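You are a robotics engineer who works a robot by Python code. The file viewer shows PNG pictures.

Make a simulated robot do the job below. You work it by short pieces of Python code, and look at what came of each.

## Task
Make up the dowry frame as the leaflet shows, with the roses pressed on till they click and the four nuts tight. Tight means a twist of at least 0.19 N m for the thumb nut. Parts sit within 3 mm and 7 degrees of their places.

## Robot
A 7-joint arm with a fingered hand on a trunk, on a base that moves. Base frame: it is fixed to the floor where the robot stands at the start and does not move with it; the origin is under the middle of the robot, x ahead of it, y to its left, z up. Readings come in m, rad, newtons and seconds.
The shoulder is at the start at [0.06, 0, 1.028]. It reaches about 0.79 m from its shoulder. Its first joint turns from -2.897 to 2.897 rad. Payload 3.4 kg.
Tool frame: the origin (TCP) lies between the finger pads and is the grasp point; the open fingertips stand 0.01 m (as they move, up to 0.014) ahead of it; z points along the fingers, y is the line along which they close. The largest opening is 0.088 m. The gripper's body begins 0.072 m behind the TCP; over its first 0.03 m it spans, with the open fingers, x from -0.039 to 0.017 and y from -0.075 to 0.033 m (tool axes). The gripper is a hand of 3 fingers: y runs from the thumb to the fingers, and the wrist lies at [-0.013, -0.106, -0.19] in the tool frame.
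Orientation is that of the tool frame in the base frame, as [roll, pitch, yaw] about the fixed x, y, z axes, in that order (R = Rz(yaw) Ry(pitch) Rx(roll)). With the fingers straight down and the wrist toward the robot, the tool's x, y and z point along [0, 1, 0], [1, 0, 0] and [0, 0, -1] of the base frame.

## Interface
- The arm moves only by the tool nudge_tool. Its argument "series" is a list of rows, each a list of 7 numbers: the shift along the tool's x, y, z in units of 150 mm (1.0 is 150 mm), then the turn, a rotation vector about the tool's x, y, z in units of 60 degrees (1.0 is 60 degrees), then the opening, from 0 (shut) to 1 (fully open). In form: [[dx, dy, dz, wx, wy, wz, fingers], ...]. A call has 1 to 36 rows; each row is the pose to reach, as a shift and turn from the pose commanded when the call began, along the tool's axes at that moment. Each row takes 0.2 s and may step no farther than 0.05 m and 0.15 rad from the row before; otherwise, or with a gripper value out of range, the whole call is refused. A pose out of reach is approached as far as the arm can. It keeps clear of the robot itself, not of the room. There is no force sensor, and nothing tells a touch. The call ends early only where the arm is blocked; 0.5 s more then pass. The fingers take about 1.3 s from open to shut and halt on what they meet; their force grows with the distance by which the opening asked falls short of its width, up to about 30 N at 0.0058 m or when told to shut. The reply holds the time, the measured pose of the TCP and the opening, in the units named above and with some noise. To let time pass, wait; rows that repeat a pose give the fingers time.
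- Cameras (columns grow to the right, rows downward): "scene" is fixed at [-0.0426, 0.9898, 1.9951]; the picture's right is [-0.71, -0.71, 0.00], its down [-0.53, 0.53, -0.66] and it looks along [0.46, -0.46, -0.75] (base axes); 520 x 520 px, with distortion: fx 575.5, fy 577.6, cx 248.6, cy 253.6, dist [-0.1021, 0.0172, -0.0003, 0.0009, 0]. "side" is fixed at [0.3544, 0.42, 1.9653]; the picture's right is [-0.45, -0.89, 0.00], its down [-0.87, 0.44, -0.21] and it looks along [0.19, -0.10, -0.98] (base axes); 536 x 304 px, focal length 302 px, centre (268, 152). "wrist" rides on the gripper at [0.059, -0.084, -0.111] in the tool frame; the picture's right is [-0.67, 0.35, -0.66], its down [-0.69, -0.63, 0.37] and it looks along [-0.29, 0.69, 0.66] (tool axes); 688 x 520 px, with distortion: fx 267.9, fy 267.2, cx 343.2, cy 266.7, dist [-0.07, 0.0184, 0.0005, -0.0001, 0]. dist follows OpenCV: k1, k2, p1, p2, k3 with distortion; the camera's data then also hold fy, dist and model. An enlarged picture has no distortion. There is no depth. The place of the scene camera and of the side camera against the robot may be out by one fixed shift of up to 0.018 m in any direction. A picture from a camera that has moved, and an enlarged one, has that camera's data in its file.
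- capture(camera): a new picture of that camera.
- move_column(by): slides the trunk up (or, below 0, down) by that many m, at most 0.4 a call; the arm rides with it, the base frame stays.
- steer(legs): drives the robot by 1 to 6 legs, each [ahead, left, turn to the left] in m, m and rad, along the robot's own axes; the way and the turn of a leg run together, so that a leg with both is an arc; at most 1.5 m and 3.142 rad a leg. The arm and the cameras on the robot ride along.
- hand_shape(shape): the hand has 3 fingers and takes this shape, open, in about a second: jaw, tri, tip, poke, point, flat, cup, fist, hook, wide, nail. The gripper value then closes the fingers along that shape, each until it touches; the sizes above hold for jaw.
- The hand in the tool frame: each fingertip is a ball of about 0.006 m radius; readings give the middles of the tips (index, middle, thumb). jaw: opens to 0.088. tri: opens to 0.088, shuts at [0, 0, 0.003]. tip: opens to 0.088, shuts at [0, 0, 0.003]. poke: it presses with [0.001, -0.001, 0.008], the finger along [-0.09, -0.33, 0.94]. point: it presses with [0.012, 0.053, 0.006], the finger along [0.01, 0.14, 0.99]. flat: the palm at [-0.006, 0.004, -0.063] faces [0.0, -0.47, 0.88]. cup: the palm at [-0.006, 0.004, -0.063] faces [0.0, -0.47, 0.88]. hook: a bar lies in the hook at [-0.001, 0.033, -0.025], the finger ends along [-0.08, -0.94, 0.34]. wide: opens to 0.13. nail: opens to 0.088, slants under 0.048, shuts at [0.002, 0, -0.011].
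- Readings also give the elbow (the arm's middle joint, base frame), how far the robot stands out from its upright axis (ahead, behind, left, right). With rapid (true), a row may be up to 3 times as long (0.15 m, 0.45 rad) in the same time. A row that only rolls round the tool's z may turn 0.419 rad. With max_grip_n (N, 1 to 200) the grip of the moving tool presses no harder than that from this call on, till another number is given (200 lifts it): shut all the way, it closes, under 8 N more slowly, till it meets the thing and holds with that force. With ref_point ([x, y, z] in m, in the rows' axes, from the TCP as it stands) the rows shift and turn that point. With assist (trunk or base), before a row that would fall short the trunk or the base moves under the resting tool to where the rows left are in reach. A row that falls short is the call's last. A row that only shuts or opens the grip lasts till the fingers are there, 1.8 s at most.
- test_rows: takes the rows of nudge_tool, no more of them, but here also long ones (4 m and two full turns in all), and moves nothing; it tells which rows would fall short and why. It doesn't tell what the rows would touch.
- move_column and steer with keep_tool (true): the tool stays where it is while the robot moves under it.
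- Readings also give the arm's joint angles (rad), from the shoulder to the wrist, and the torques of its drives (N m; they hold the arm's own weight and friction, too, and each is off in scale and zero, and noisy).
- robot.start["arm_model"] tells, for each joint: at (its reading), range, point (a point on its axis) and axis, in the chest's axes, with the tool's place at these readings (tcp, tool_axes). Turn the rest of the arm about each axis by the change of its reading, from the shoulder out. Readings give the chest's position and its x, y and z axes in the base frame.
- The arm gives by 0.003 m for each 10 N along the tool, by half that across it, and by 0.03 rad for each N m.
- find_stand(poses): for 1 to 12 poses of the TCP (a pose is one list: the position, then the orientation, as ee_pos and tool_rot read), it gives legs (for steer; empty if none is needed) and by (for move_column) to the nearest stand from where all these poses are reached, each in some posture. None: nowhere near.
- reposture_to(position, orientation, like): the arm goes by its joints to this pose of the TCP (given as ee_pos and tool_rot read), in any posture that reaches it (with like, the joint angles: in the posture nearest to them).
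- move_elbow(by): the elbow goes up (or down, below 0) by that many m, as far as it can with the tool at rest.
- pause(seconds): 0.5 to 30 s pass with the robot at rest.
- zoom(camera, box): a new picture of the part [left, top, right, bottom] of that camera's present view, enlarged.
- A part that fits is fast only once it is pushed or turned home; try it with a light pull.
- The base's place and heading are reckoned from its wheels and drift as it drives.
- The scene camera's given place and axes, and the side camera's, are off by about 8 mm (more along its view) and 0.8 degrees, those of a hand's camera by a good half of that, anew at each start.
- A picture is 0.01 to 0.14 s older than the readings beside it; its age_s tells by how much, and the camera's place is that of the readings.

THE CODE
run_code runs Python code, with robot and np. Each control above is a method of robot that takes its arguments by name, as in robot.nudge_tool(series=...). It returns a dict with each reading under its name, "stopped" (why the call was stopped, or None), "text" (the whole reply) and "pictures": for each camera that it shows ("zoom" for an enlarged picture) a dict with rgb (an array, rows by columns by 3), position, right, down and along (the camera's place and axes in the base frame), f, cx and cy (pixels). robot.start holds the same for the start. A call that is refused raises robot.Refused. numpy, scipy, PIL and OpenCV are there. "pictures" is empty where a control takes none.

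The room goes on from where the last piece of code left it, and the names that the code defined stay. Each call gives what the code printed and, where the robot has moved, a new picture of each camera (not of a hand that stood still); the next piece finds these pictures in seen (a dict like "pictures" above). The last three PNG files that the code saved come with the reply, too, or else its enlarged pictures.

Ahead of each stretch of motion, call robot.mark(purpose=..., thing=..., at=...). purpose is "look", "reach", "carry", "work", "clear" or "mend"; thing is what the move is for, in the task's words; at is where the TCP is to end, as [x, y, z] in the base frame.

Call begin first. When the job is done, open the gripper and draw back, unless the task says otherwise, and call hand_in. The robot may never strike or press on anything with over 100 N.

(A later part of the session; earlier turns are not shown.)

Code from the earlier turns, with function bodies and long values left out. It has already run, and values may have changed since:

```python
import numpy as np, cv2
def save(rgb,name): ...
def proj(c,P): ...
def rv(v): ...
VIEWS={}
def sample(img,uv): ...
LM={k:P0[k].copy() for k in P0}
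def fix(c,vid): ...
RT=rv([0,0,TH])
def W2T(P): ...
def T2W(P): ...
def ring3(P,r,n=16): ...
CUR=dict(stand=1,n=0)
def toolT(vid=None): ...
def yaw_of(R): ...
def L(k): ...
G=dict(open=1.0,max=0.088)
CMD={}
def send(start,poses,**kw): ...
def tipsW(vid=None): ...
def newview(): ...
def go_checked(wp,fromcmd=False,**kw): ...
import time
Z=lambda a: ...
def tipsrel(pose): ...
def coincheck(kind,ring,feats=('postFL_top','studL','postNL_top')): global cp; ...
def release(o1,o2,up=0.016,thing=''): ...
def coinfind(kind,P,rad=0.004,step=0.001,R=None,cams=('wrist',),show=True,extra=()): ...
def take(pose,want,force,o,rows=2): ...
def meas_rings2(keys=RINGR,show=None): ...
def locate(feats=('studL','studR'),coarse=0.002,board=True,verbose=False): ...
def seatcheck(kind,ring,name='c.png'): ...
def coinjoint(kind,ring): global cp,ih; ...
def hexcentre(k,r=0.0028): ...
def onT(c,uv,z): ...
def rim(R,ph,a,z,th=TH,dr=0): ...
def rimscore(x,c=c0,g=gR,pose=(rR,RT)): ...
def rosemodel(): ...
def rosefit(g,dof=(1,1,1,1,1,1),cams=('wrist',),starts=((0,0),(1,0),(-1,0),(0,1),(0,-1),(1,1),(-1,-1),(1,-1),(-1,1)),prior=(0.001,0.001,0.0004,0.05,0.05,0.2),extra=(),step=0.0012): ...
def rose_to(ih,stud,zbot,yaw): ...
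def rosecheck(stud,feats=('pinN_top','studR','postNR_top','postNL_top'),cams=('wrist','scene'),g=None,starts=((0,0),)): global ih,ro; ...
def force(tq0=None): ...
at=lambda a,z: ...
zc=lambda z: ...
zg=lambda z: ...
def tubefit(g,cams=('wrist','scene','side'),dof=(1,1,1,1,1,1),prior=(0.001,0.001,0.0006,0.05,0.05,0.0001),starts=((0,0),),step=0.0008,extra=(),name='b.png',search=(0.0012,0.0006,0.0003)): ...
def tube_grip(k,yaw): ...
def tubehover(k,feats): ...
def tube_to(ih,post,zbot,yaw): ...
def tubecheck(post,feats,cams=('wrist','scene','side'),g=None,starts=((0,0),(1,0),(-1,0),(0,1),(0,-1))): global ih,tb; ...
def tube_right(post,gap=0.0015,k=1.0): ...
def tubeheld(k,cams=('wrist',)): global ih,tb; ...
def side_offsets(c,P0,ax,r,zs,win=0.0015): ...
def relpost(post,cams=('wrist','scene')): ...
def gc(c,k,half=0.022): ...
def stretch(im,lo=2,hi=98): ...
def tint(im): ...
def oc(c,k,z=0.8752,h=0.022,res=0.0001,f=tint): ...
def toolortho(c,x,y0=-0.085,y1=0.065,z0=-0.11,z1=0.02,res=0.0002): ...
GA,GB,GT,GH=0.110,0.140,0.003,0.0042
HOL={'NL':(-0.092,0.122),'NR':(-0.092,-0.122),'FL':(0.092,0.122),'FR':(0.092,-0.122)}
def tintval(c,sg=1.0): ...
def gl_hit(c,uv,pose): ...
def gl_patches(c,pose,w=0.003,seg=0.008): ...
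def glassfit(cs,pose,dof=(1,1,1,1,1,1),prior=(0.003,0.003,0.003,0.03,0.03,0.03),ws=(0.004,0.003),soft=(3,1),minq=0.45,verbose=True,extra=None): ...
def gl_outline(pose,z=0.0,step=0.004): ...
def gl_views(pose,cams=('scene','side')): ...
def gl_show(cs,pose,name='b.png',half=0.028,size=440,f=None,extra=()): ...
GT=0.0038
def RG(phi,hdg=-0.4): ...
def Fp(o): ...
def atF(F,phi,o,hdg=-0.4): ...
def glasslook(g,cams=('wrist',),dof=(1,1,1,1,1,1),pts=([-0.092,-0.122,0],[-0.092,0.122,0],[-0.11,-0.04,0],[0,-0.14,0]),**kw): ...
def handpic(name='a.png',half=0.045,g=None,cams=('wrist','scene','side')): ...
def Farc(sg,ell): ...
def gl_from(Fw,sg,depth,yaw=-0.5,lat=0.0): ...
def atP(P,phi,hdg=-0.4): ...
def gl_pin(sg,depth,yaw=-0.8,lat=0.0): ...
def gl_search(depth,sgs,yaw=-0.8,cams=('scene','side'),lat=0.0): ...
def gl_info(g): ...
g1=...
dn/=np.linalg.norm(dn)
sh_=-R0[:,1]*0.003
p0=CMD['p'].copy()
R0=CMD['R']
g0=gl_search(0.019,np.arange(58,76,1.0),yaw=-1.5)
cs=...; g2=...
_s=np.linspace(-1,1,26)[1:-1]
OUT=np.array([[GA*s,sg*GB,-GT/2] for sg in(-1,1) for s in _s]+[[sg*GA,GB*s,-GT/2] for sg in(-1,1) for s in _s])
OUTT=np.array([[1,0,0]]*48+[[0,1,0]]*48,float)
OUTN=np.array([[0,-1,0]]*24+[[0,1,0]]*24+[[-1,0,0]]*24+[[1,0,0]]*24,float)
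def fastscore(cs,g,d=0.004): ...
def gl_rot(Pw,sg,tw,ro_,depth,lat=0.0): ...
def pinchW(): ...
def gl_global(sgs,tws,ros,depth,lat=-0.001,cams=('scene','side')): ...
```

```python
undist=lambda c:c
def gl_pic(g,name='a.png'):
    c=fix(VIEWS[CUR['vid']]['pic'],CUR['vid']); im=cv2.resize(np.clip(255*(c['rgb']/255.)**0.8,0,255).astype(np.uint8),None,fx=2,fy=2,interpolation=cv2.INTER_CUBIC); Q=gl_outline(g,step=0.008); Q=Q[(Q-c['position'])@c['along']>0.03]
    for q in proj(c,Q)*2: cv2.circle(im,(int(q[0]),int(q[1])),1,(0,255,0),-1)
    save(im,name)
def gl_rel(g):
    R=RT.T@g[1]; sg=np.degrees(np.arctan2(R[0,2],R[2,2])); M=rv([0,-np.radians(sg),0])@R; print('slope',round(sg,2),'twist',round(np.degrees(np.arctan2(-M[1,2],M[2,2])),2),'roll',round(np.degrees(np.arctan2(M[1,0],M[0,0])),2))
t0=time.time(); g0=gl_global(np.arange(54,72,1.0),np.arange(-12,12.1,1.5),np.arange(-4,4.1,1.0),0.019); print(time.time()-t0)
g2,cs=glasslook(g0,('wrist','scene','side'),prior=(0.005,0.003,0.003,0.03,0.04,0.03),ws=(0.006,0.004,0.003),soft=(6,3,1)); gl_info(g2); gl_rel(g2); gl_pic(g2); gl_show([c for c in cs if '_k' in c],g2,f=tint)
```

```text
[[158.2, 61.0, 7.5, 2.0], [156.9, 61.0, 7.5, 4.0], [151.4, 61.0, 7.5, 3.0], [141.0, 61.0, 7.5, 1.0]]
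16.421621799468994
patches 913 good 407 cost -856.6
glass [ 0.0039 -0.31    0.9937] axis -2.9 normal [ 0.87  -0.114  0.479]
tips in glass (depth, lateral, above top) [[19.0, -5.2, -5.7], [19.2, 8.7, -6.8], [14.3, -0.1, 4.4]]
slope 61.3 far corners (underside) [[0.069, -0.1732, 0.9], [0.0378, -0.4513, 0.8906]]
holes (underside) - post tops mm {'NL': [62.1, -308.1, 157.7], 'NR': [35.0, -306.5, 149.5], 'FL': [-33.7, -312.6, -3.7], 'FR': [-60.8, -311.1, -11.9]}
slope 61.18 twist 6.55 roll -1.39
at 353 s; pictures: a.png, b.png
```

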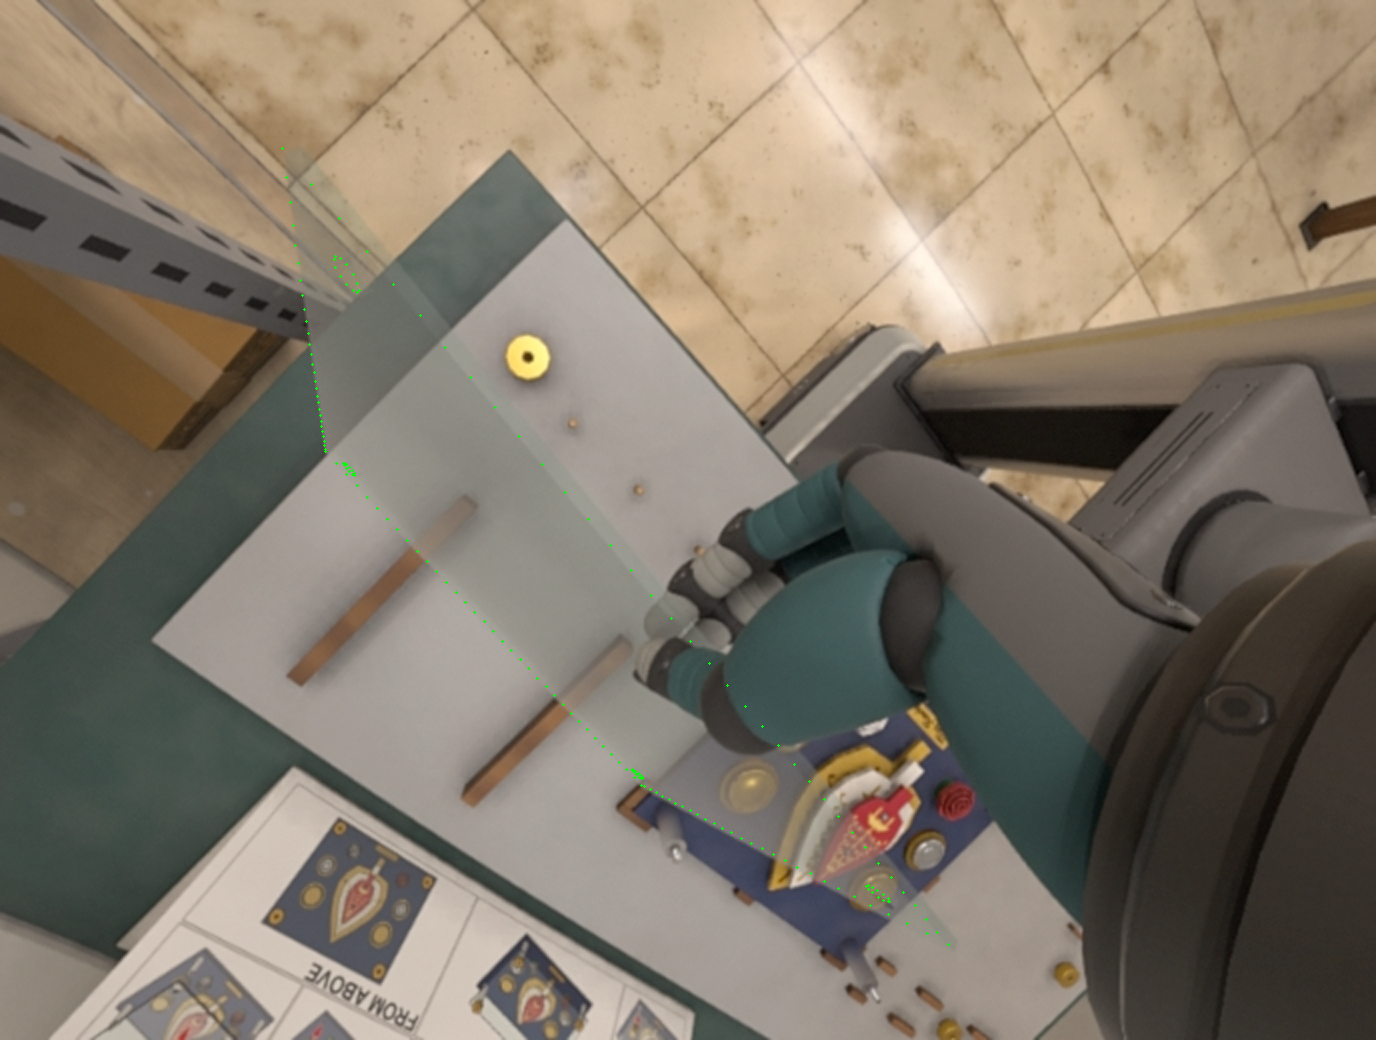

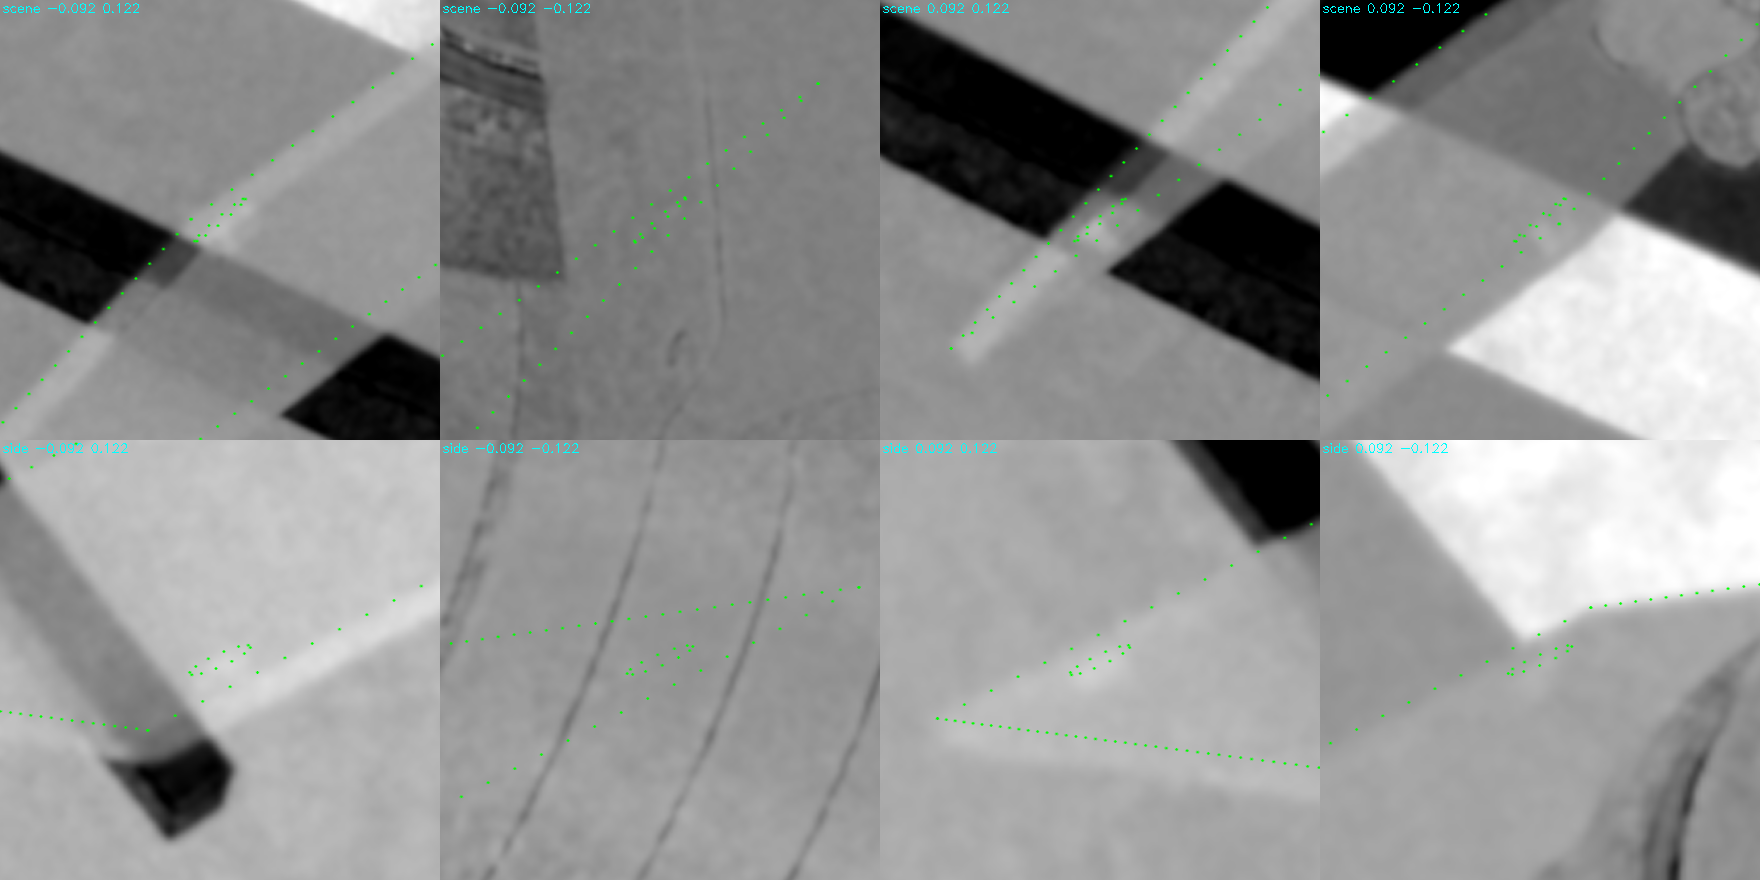

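```python
def gl_hand(g):
    "hand pose as a function of the wanted pane rotation and pinch point"
    p,R=toolT(); Pp=W2T(pinchW()); Rp=RT.T@g[1]; e=p-CMD['p']; Rc=CMD['R'].copy()
    def f(P,Rdes,ke=1.0): dR=Rdes@Rp.T; return (np.array(P,float)+dR@(p-Pp)-e*ke,dR@Rc,0.0)
    return f,Pp,g[1].T@(pinchW()-g[0])
Ry=lambda s:rv([0,np.radians(s),0])
hf,Pp,pg_=gl_hand(g2); print(Pp,pg_)
wp=[hf([-0.04,-0.298,1.102],Ry(53)@rv([np.radians(3),0,0]),0.5),hf([-0.034,-0.2,1.106],Ry(48),0.3),hf([-0.02,pg_[1],1.098],Ry(47),0.0)]
print([yaw_of(w_[1]) for w_ in wp],[w_[1][:,2].round(2) for w_ in wp])
go_checked(wp,fromcmd=True,v=0.026,w=0.045,smooth=0.4,ramp=4,quiet=True); time.sleep(0.3); newview(); locate(('postFL_top','postFR_top','postNL_top','postNR_top'))
g0=gl_global(np.arange(46,60,1.0),np.arange(-4.5,4.6,1.5),np.arange(-3,3.1,1.0),0.017,lat=pg_[1])
g3,cs=glasslook(g0,('wrist','scene','side'),prior=(0.005,0.003,0.003,0.03,0.04,0.03),ws=(0.006,0.004,0.003),soft=(6,3,1)); gl_info(g3); gl_rel(g3); gl_pic(g3); gl_show([c for c in cs if '_k' in c],g3,f=None)
```

```text
[-0.04151184 -0.30680985  1.07511727] [-0.09333148  0.00083352 -0.00091433]
[np.float64(-175.33174483234748), np.float64(-168.95379376753752), np.float64(-168.61074871828603)] [array([ 0.82,  0.04, -0.57]), array([ 0.87,  0.05, -0.5 ]), array([ 0.87,  0.05, -0.48])]
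t 358.5 tool [-2.1500e-02  1.0000e-03  1.0997e+00] yaw -167.91 z [ 0.875  0.046 -0.482] | err mm [-1.28  1.23 -0.24] mrad [-9.  -1.2 -4. ] gap 0.0074 q [ 0.89 -0.29  0.42  1.96  0.32  1.07  2.46] tips [[0.0007, 0.0084, 0.0014], [-0.0097, 0.0082, 0.0017], [-0.0008, -0.0045, 0.0013]]
[[217.3, 50.0, -1.5, 3.0], [204.8, 50.0, 0.0, 3.0], [183.2, 49.0, 0.0, 3.0], [178.3, 49.0, -1.5, 3.0]]
patches 806 good 549 cost -1122.5
glass [0.0391 0.0115 1.0271] axis 6.91 normal [0.767 0.007 0.641]
tips in glass (depth, lateral, above top) [[19.2, -4.9, -7.2], [20.1, 5.4, -8.0], [14.6, -1.8, 4.5]]
slope 49.9 far corners (underside) [[0.0987, 0.1596, 0.9482], [0.1141, -0.1196, 0.9328]]
holes (underside) - post tops mm {'NL': [62.7, 4.1, 182.9], 'NR': [76.2, 4.8, 169.5], 'FL': [-3.9, 18.2, 42.0], 'FR': [9.7, 18.9, 28.6]}
slope 50.12 twist -0.41 roll 4.44
at 359 s; pictures: scene, wrist, side, a.png, b.png
```

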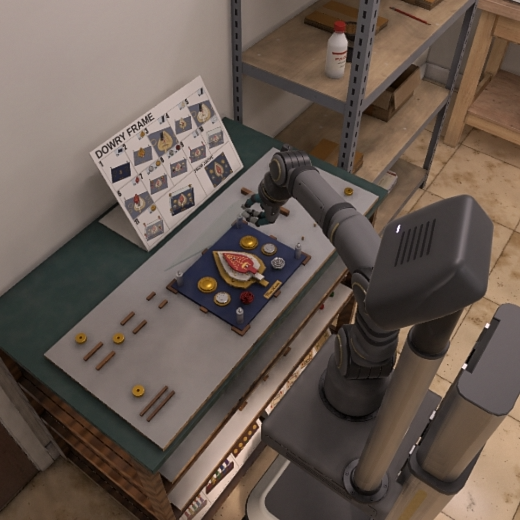

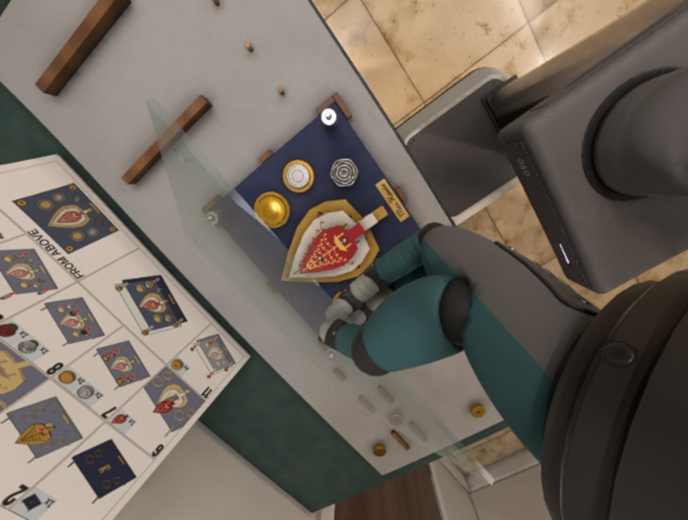

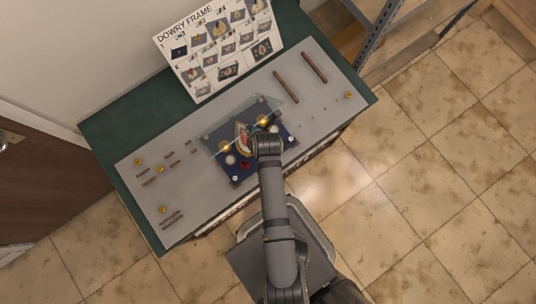

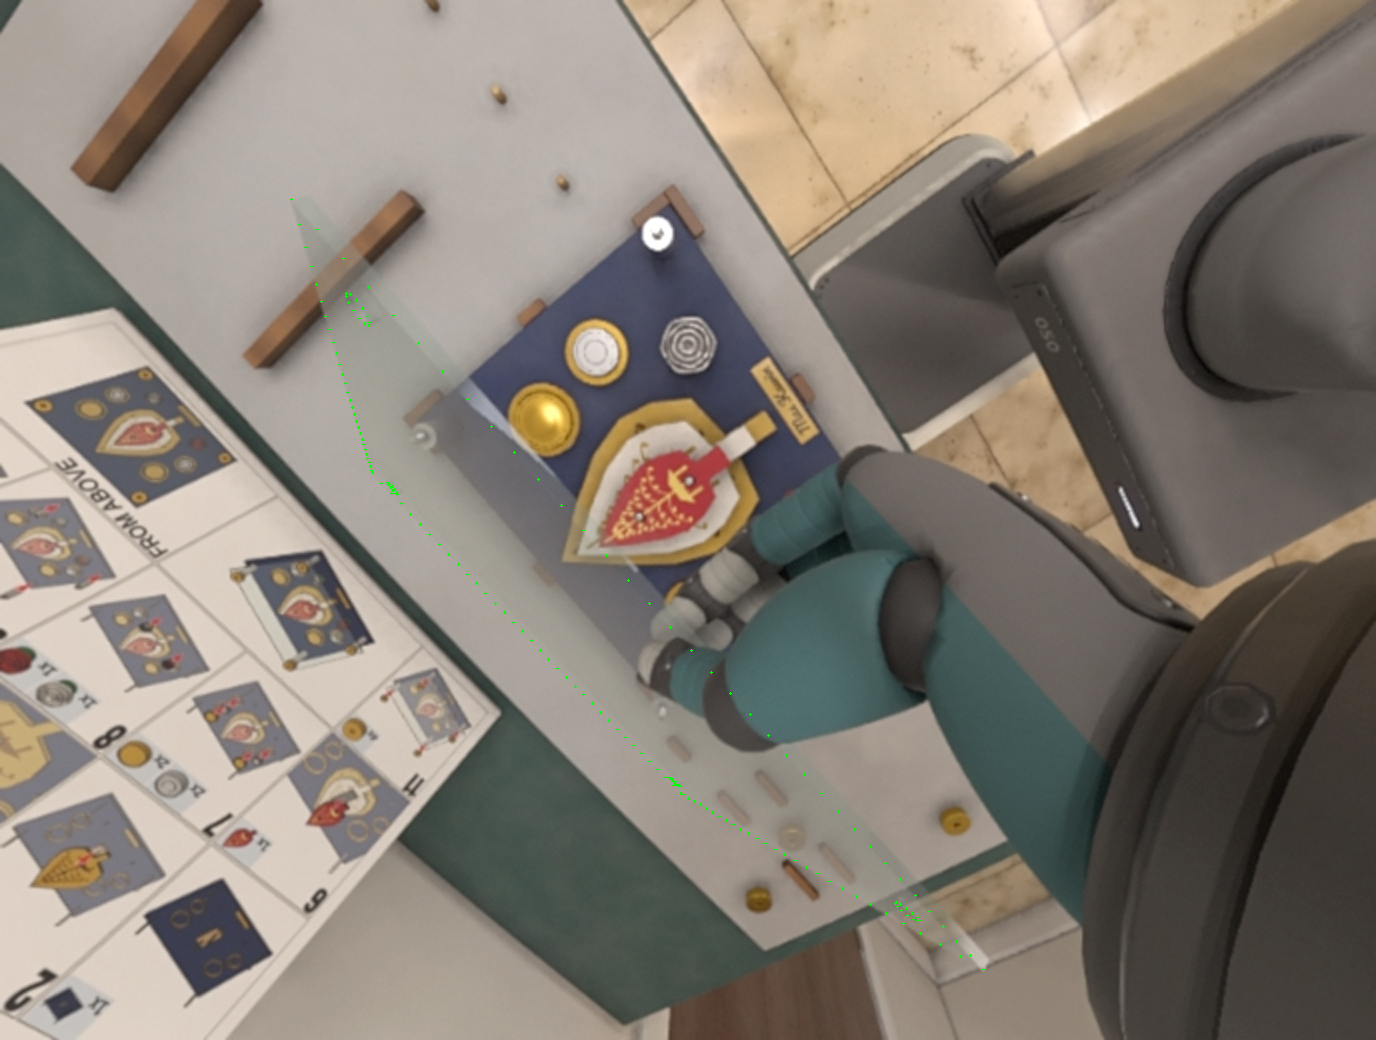

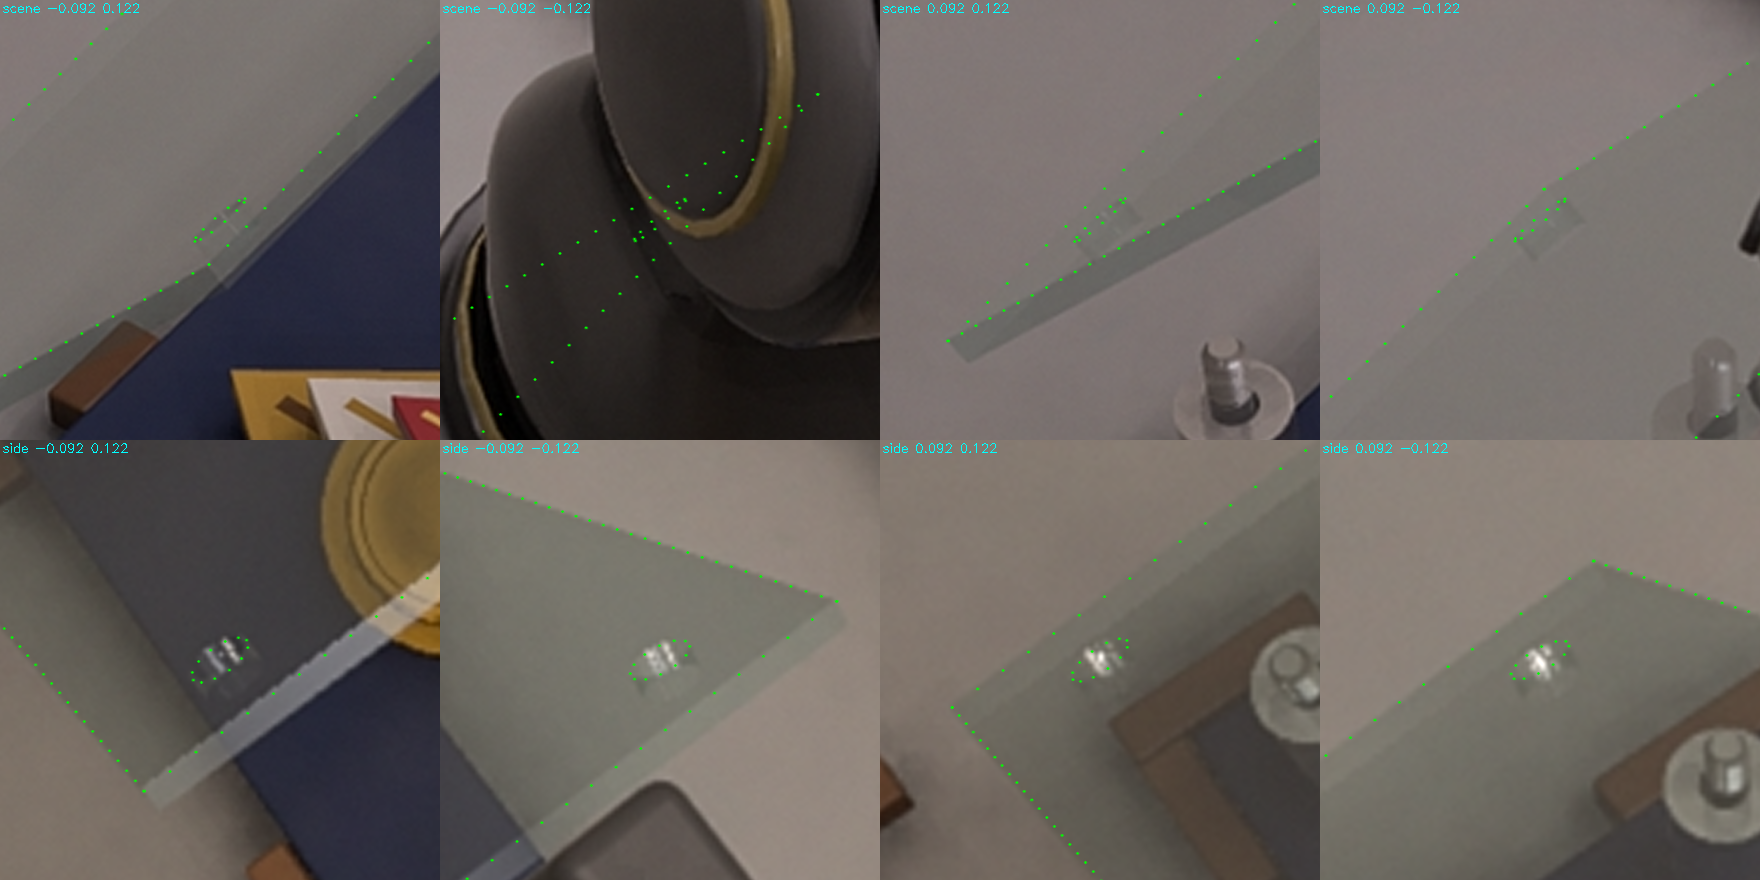

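```python
PF=(L('postFL_top')+L('postFR_top'))/2; CH=np.array([0.092,0,-GT])
def gl_to(g,C,sg,ke=1.0):
    "hand pose that puts the middle between the far holes (underside) at C with slope sg"
    hf,Pp,pg_=gl_hand(g); R=Ry(sg); return hf(np.array(C)+R@(pg_-CH),R,ke)
def gl_check(g0,feats=('postFL_top','postFR_top','postNL_top','postNR_top'),f=None,glob=None):
    global gq
    locate(feats)
    if glob is not None: g0=gl_global(*glob)
    gq,cs=glasslook(g0,('wrist','scene','side'),prior=(0.004,0.003,0.003,0.03,0.04,0.03),ws=(0.006,0.004,0.003),soft=(5,2.5,1)); gl_info(gq); gl_rel(gq)
    gl_show([c for c in cs if '_k' in c],gq,f=f,half=0.02,extra=[(np.vstack([ring3(LM['post'+k+'_top'],0.002,10) for k in HOL]),(255,255,0))]); return gq
def gl_follow(g,prev_tool):
    p0,R0=prev_tool; p,R=toolT(); dR=RT@R@R0.T@RT.T; return T2W(p)+dR@(g[0]-T2W(p0)),dR@g[1]
tl=toolT(); n_=Ry(50)[:,2]
go_checked([gl_to(g3,PF+[0.001,0,-0.0025]+0.007*n_,50)],fromcmd=True,v=0.008,w=0.02,ramp=3,quiet=True); time.sleep(0.3); newview()
g4=gl_check(gl_follow(g3,tl))
```

```text
t 360.5 tool [-0.0184 -0.0043  1.0669] yaw -165.99 z [ 0.878 -0.02  -0.479] | err mm [-0.77  0.   -0.01] mrad [-1.2 -2.4  1.7] gap 0.0067 q [ 0.9  -0.28  0.47  2.06  0.28  0.92  2.53] tips [[0.0057, 0.008, 0.0012], [-0.0097, 0.0082, 0.0017], [0.0008, -0.0037, 0.0011]]
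patches 808 good 498 cost -1022.8
glass [ 0.0431 -0.0056  0.9954] axis -2.37 normal [0.763 0.049 0.645]
tips in glass (depth, lateral, above top) [[19.4, -7.5, -7.4], [20.5, 7.9, -8.2], [15.3, -1.8, 3.2]]
slope 49.7 far corners (underside) [[0.1085, 0.1311, 0.9017], [0.1141, -0.1485, 0.9164]]
holes (underside) - post tops mm {'NL': [70.2, -3.4, 137.8], 'NR': [75.2, -3.1, 150.5], 'FL': [5.1, -8.4, -2.6], 'FR': [10.1, -8.1, 10.2]}
slope 49.77 twist -2.81 roll -1.54
at 361 s; pictures: scene, wrist, side, a.png, b.png
```

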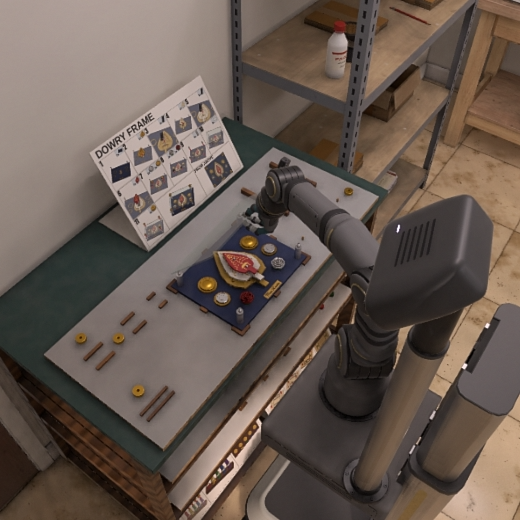

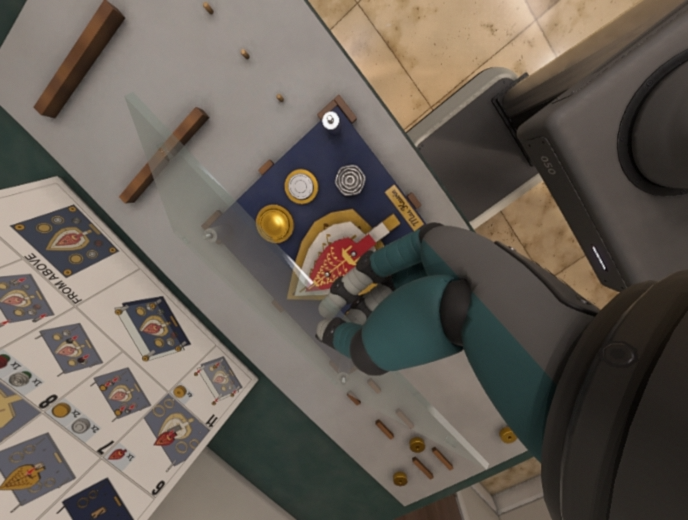

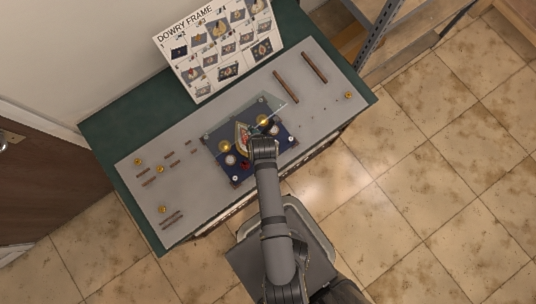

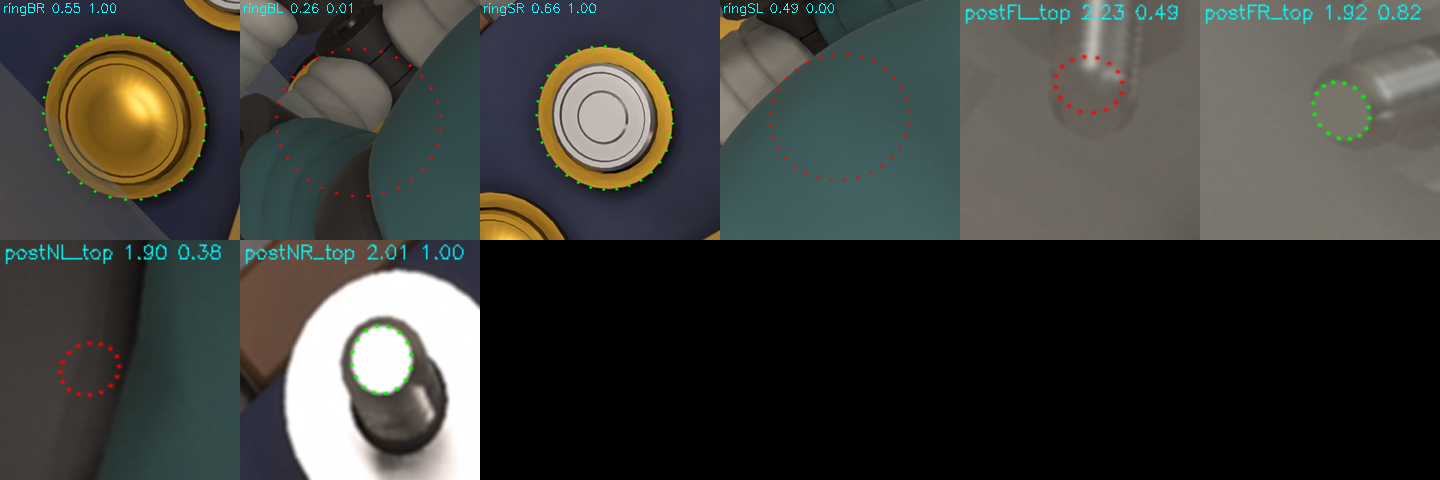

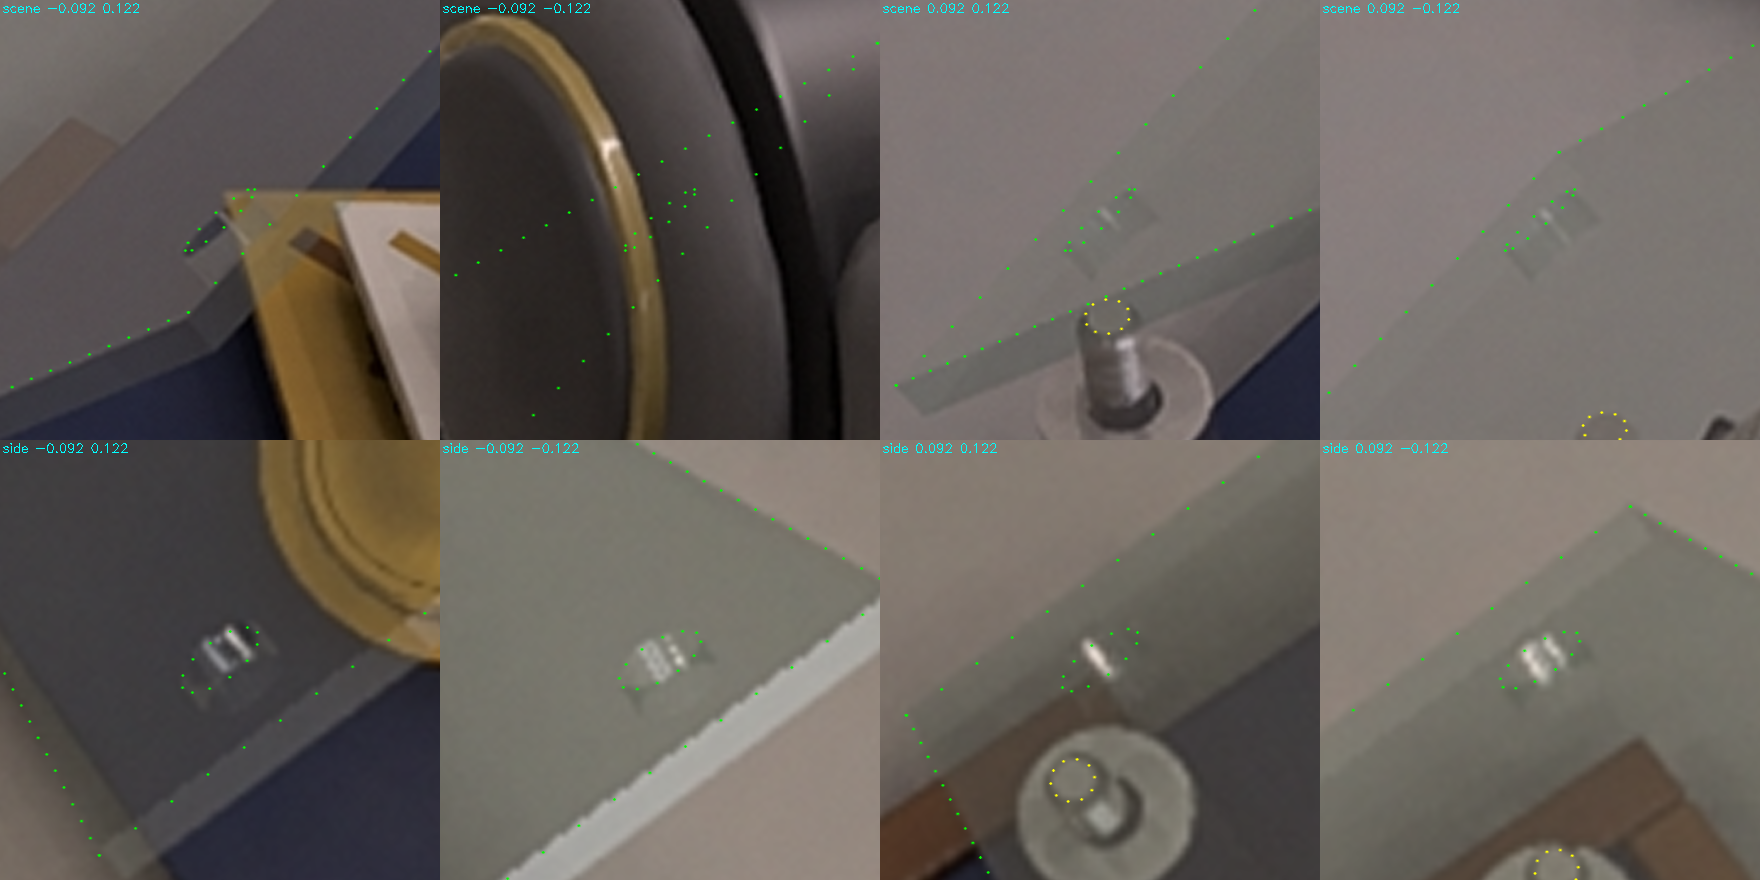

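```python
tl=toolT(); d_=Ry(50)[:,0]
w1=gl_to(g4,PF+0.0045*n_+0.003*d_,50); w2=gl_to(g4,PF+0.0025*n_+0.003*d_,50)
go_checked([w1,w2],fromcmd=True,v=0.004,w=0.015,ramp=2.5,quiet=True); time.sleep(0.3); newview()
g5=gl_check(gl_follow(g4,tl))
```

```text
t 362.1 tool [-0.0211 -0.0019  1.0625] yaw -171.91 z [ 0.873 -0.014 -0.487] | err mm [-0.39 -0.63 -0.62] mrad [-6.3  1.2  3.2] gap 0.0079 q [ 0.89 -0.28  0.46  2.07  0.31  0.94  2.53] tips [[0.0047, 0.0082, 0.0023], [-0.0097, 0.0082, 0.0017], [0.0008, -0.0037, 0.0011]]
patches 828 good 487 cost -1028.4
glass [ 3.940e-02 -8.000e-04  9.896e-01] axis -0.85 normal [ 0.77  -0.019  0.638]
tips in glass (depth, lateral, above top) [[20.3, -7.4, -6.6], [20.1, 7.0, -7.9], [15.0, -2.5, 3.8]]
slope 50.4 far corners (underside) [[0.1095, 0.1382, 0.9032], [0.1037, -0.1417, 0.9018]]
holes (underside) - post tops mm {'NL': [72.4, 0.2, 139.8], 'NR': [67.3, 0.2, 138.6], 'FL': [5.6, -1.6, -2.0], 'FR': [0.6, -1.6, -3.2]}
slope 50.38 twist 1.1 roll -0.54
at 362 s; pictures: scene, wrist, side, a.png, b.png
```

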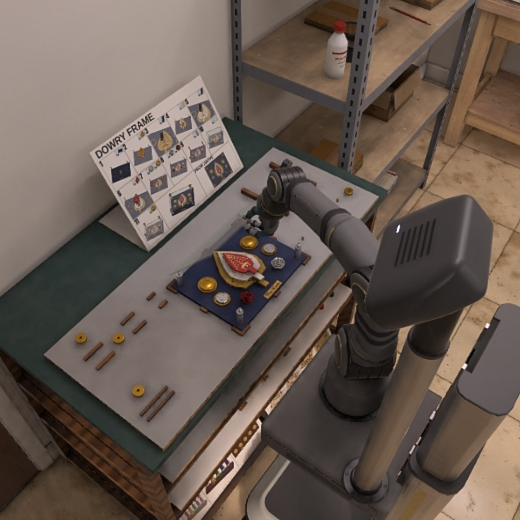

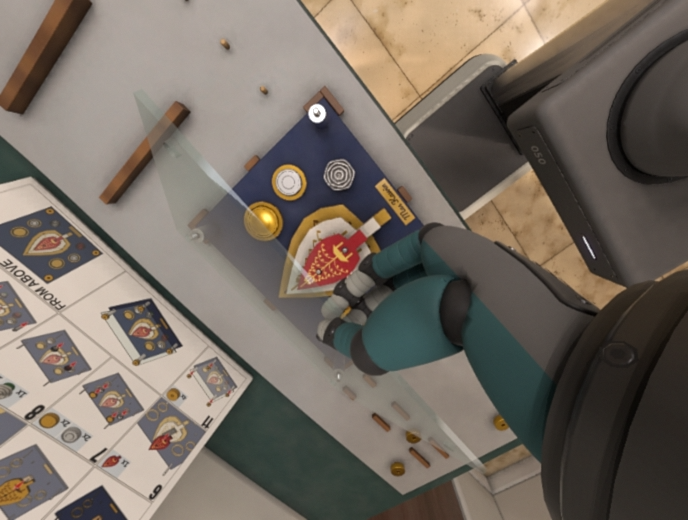

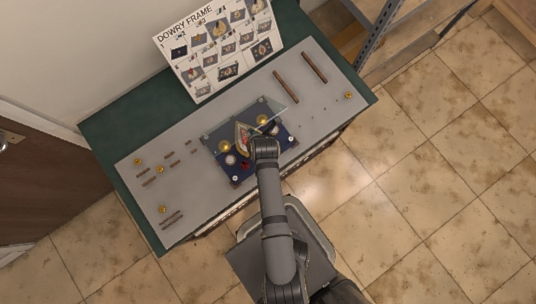

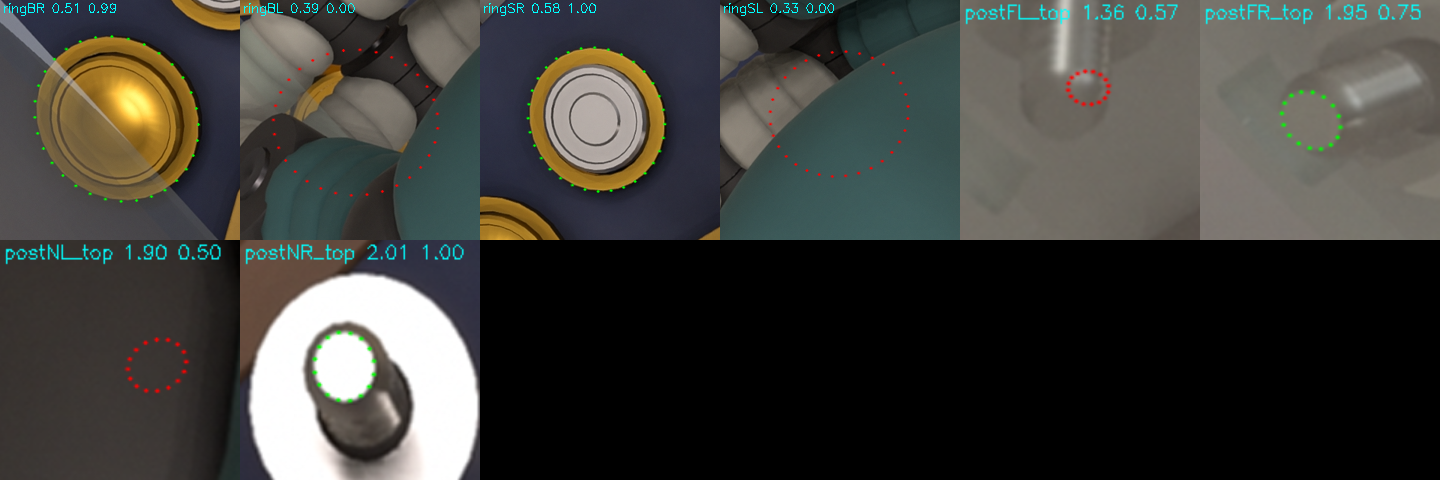

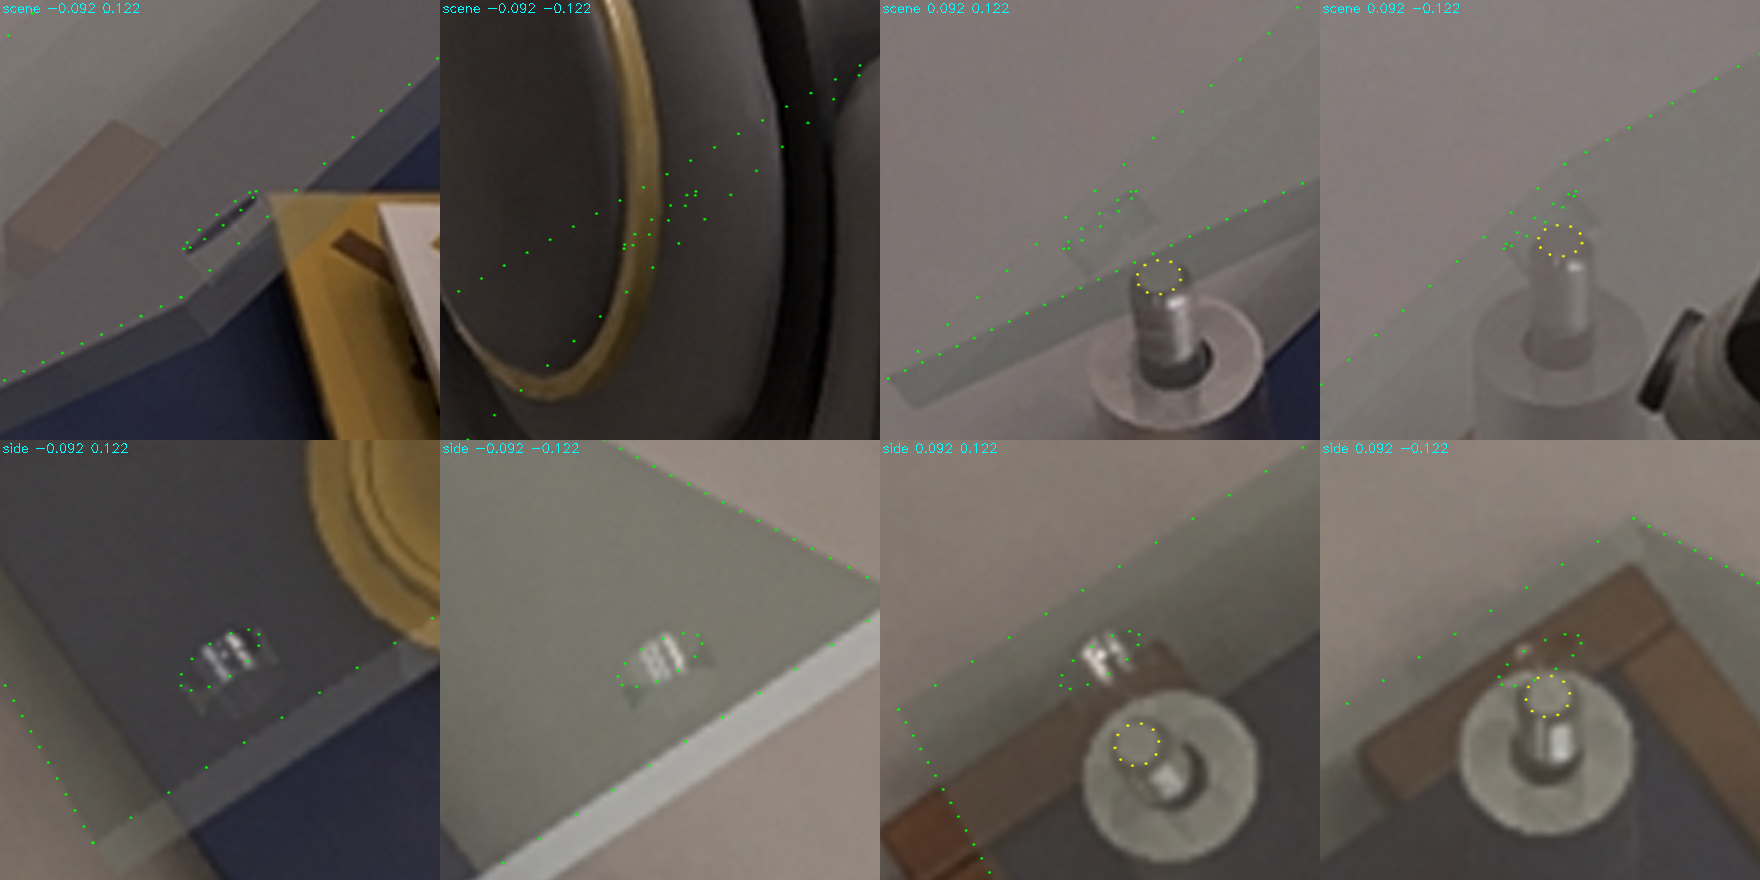

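```python
hf,Pp,pg_=gl_hand(g5); pA,RA,_=gl_to(g5,PF+[0.001,0,-0.003],50); p,R=toolT(); PIN=R.T@(Pp-p); e0=p-CMD['p']
def arcpose(sg,cz,Rh,cu=0.0,cv=0.0,e=None): 
    P=PF+[cu,cv,cz]+Ry(sg)@(pg_-CH); return (P-Rh@PIN-(e0 if e is None else e),Rh,0.0)
wp=[arcpose(49.5,-0.003,RA,0.001),arcpose(45,-0.003,RA,0.0005),arcpose(41,-0.0032,RA,0.0003),arcpose(37,-0.0034,RA,0.0)]
go_checked(wp,fromcmd=True,v=0.008,w=0.02,ramp=3,smooth=0.15,quiet=True); time.sleep(0.3); newview()
def gl_arc(sg,cz): R=RT@Ry(sg); return T2W(PF+[0,0,cz])-R@CH,R
g6=gl_check(gl_arc(37,-0.0034))
```

```text
t 364.7 tool [-0.0543 -0.0014  1.0317] yaw -170.47 z [ 0.877 -0.005 -0.48 ] | err mm [-0.49 -0.07  0.11] mrad [-6.7 -0.3 -4.4] gap 0.0047 q [ 0.87 -0.38  0.38  2.26  0.38  0.86  2.4 ] tips [[0.0056, 0.0066, 0.002], [-0.0115, 0.0077, 0.0024], [-0.0005, -0.0037, 0.0003]]
patches 705 good 453 cost -1056.0
glass [2.08e-02 4.00e-04 9.74e-01] axis -0.03 normal [ 0.611 -0.     0.791]
tips in glass (depth, lateral, above top) [[18.1, -8.0, -6.1], [19.0, 8.9, -8.4], [15.0, -1.1, 3.3]]
slope 37.7 far corners (underside) [[0.1056, 0.1404, 0.9037], [0.1055, -0.1396, 0.9037]]
holes (underside) - post tops mm {'NL': [37.8, 0.5, 108.4], 'NR': [37.7, 0.5, 108.4], 'FL': [-0.7, 0.4, -4.2], 'FR': [-0.7, 0.3, -4.2]}
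slope 37.7 twist 0.01 roll -0.02
at 365 s; pictures: scene, wrist, side, a.png, b.png
```

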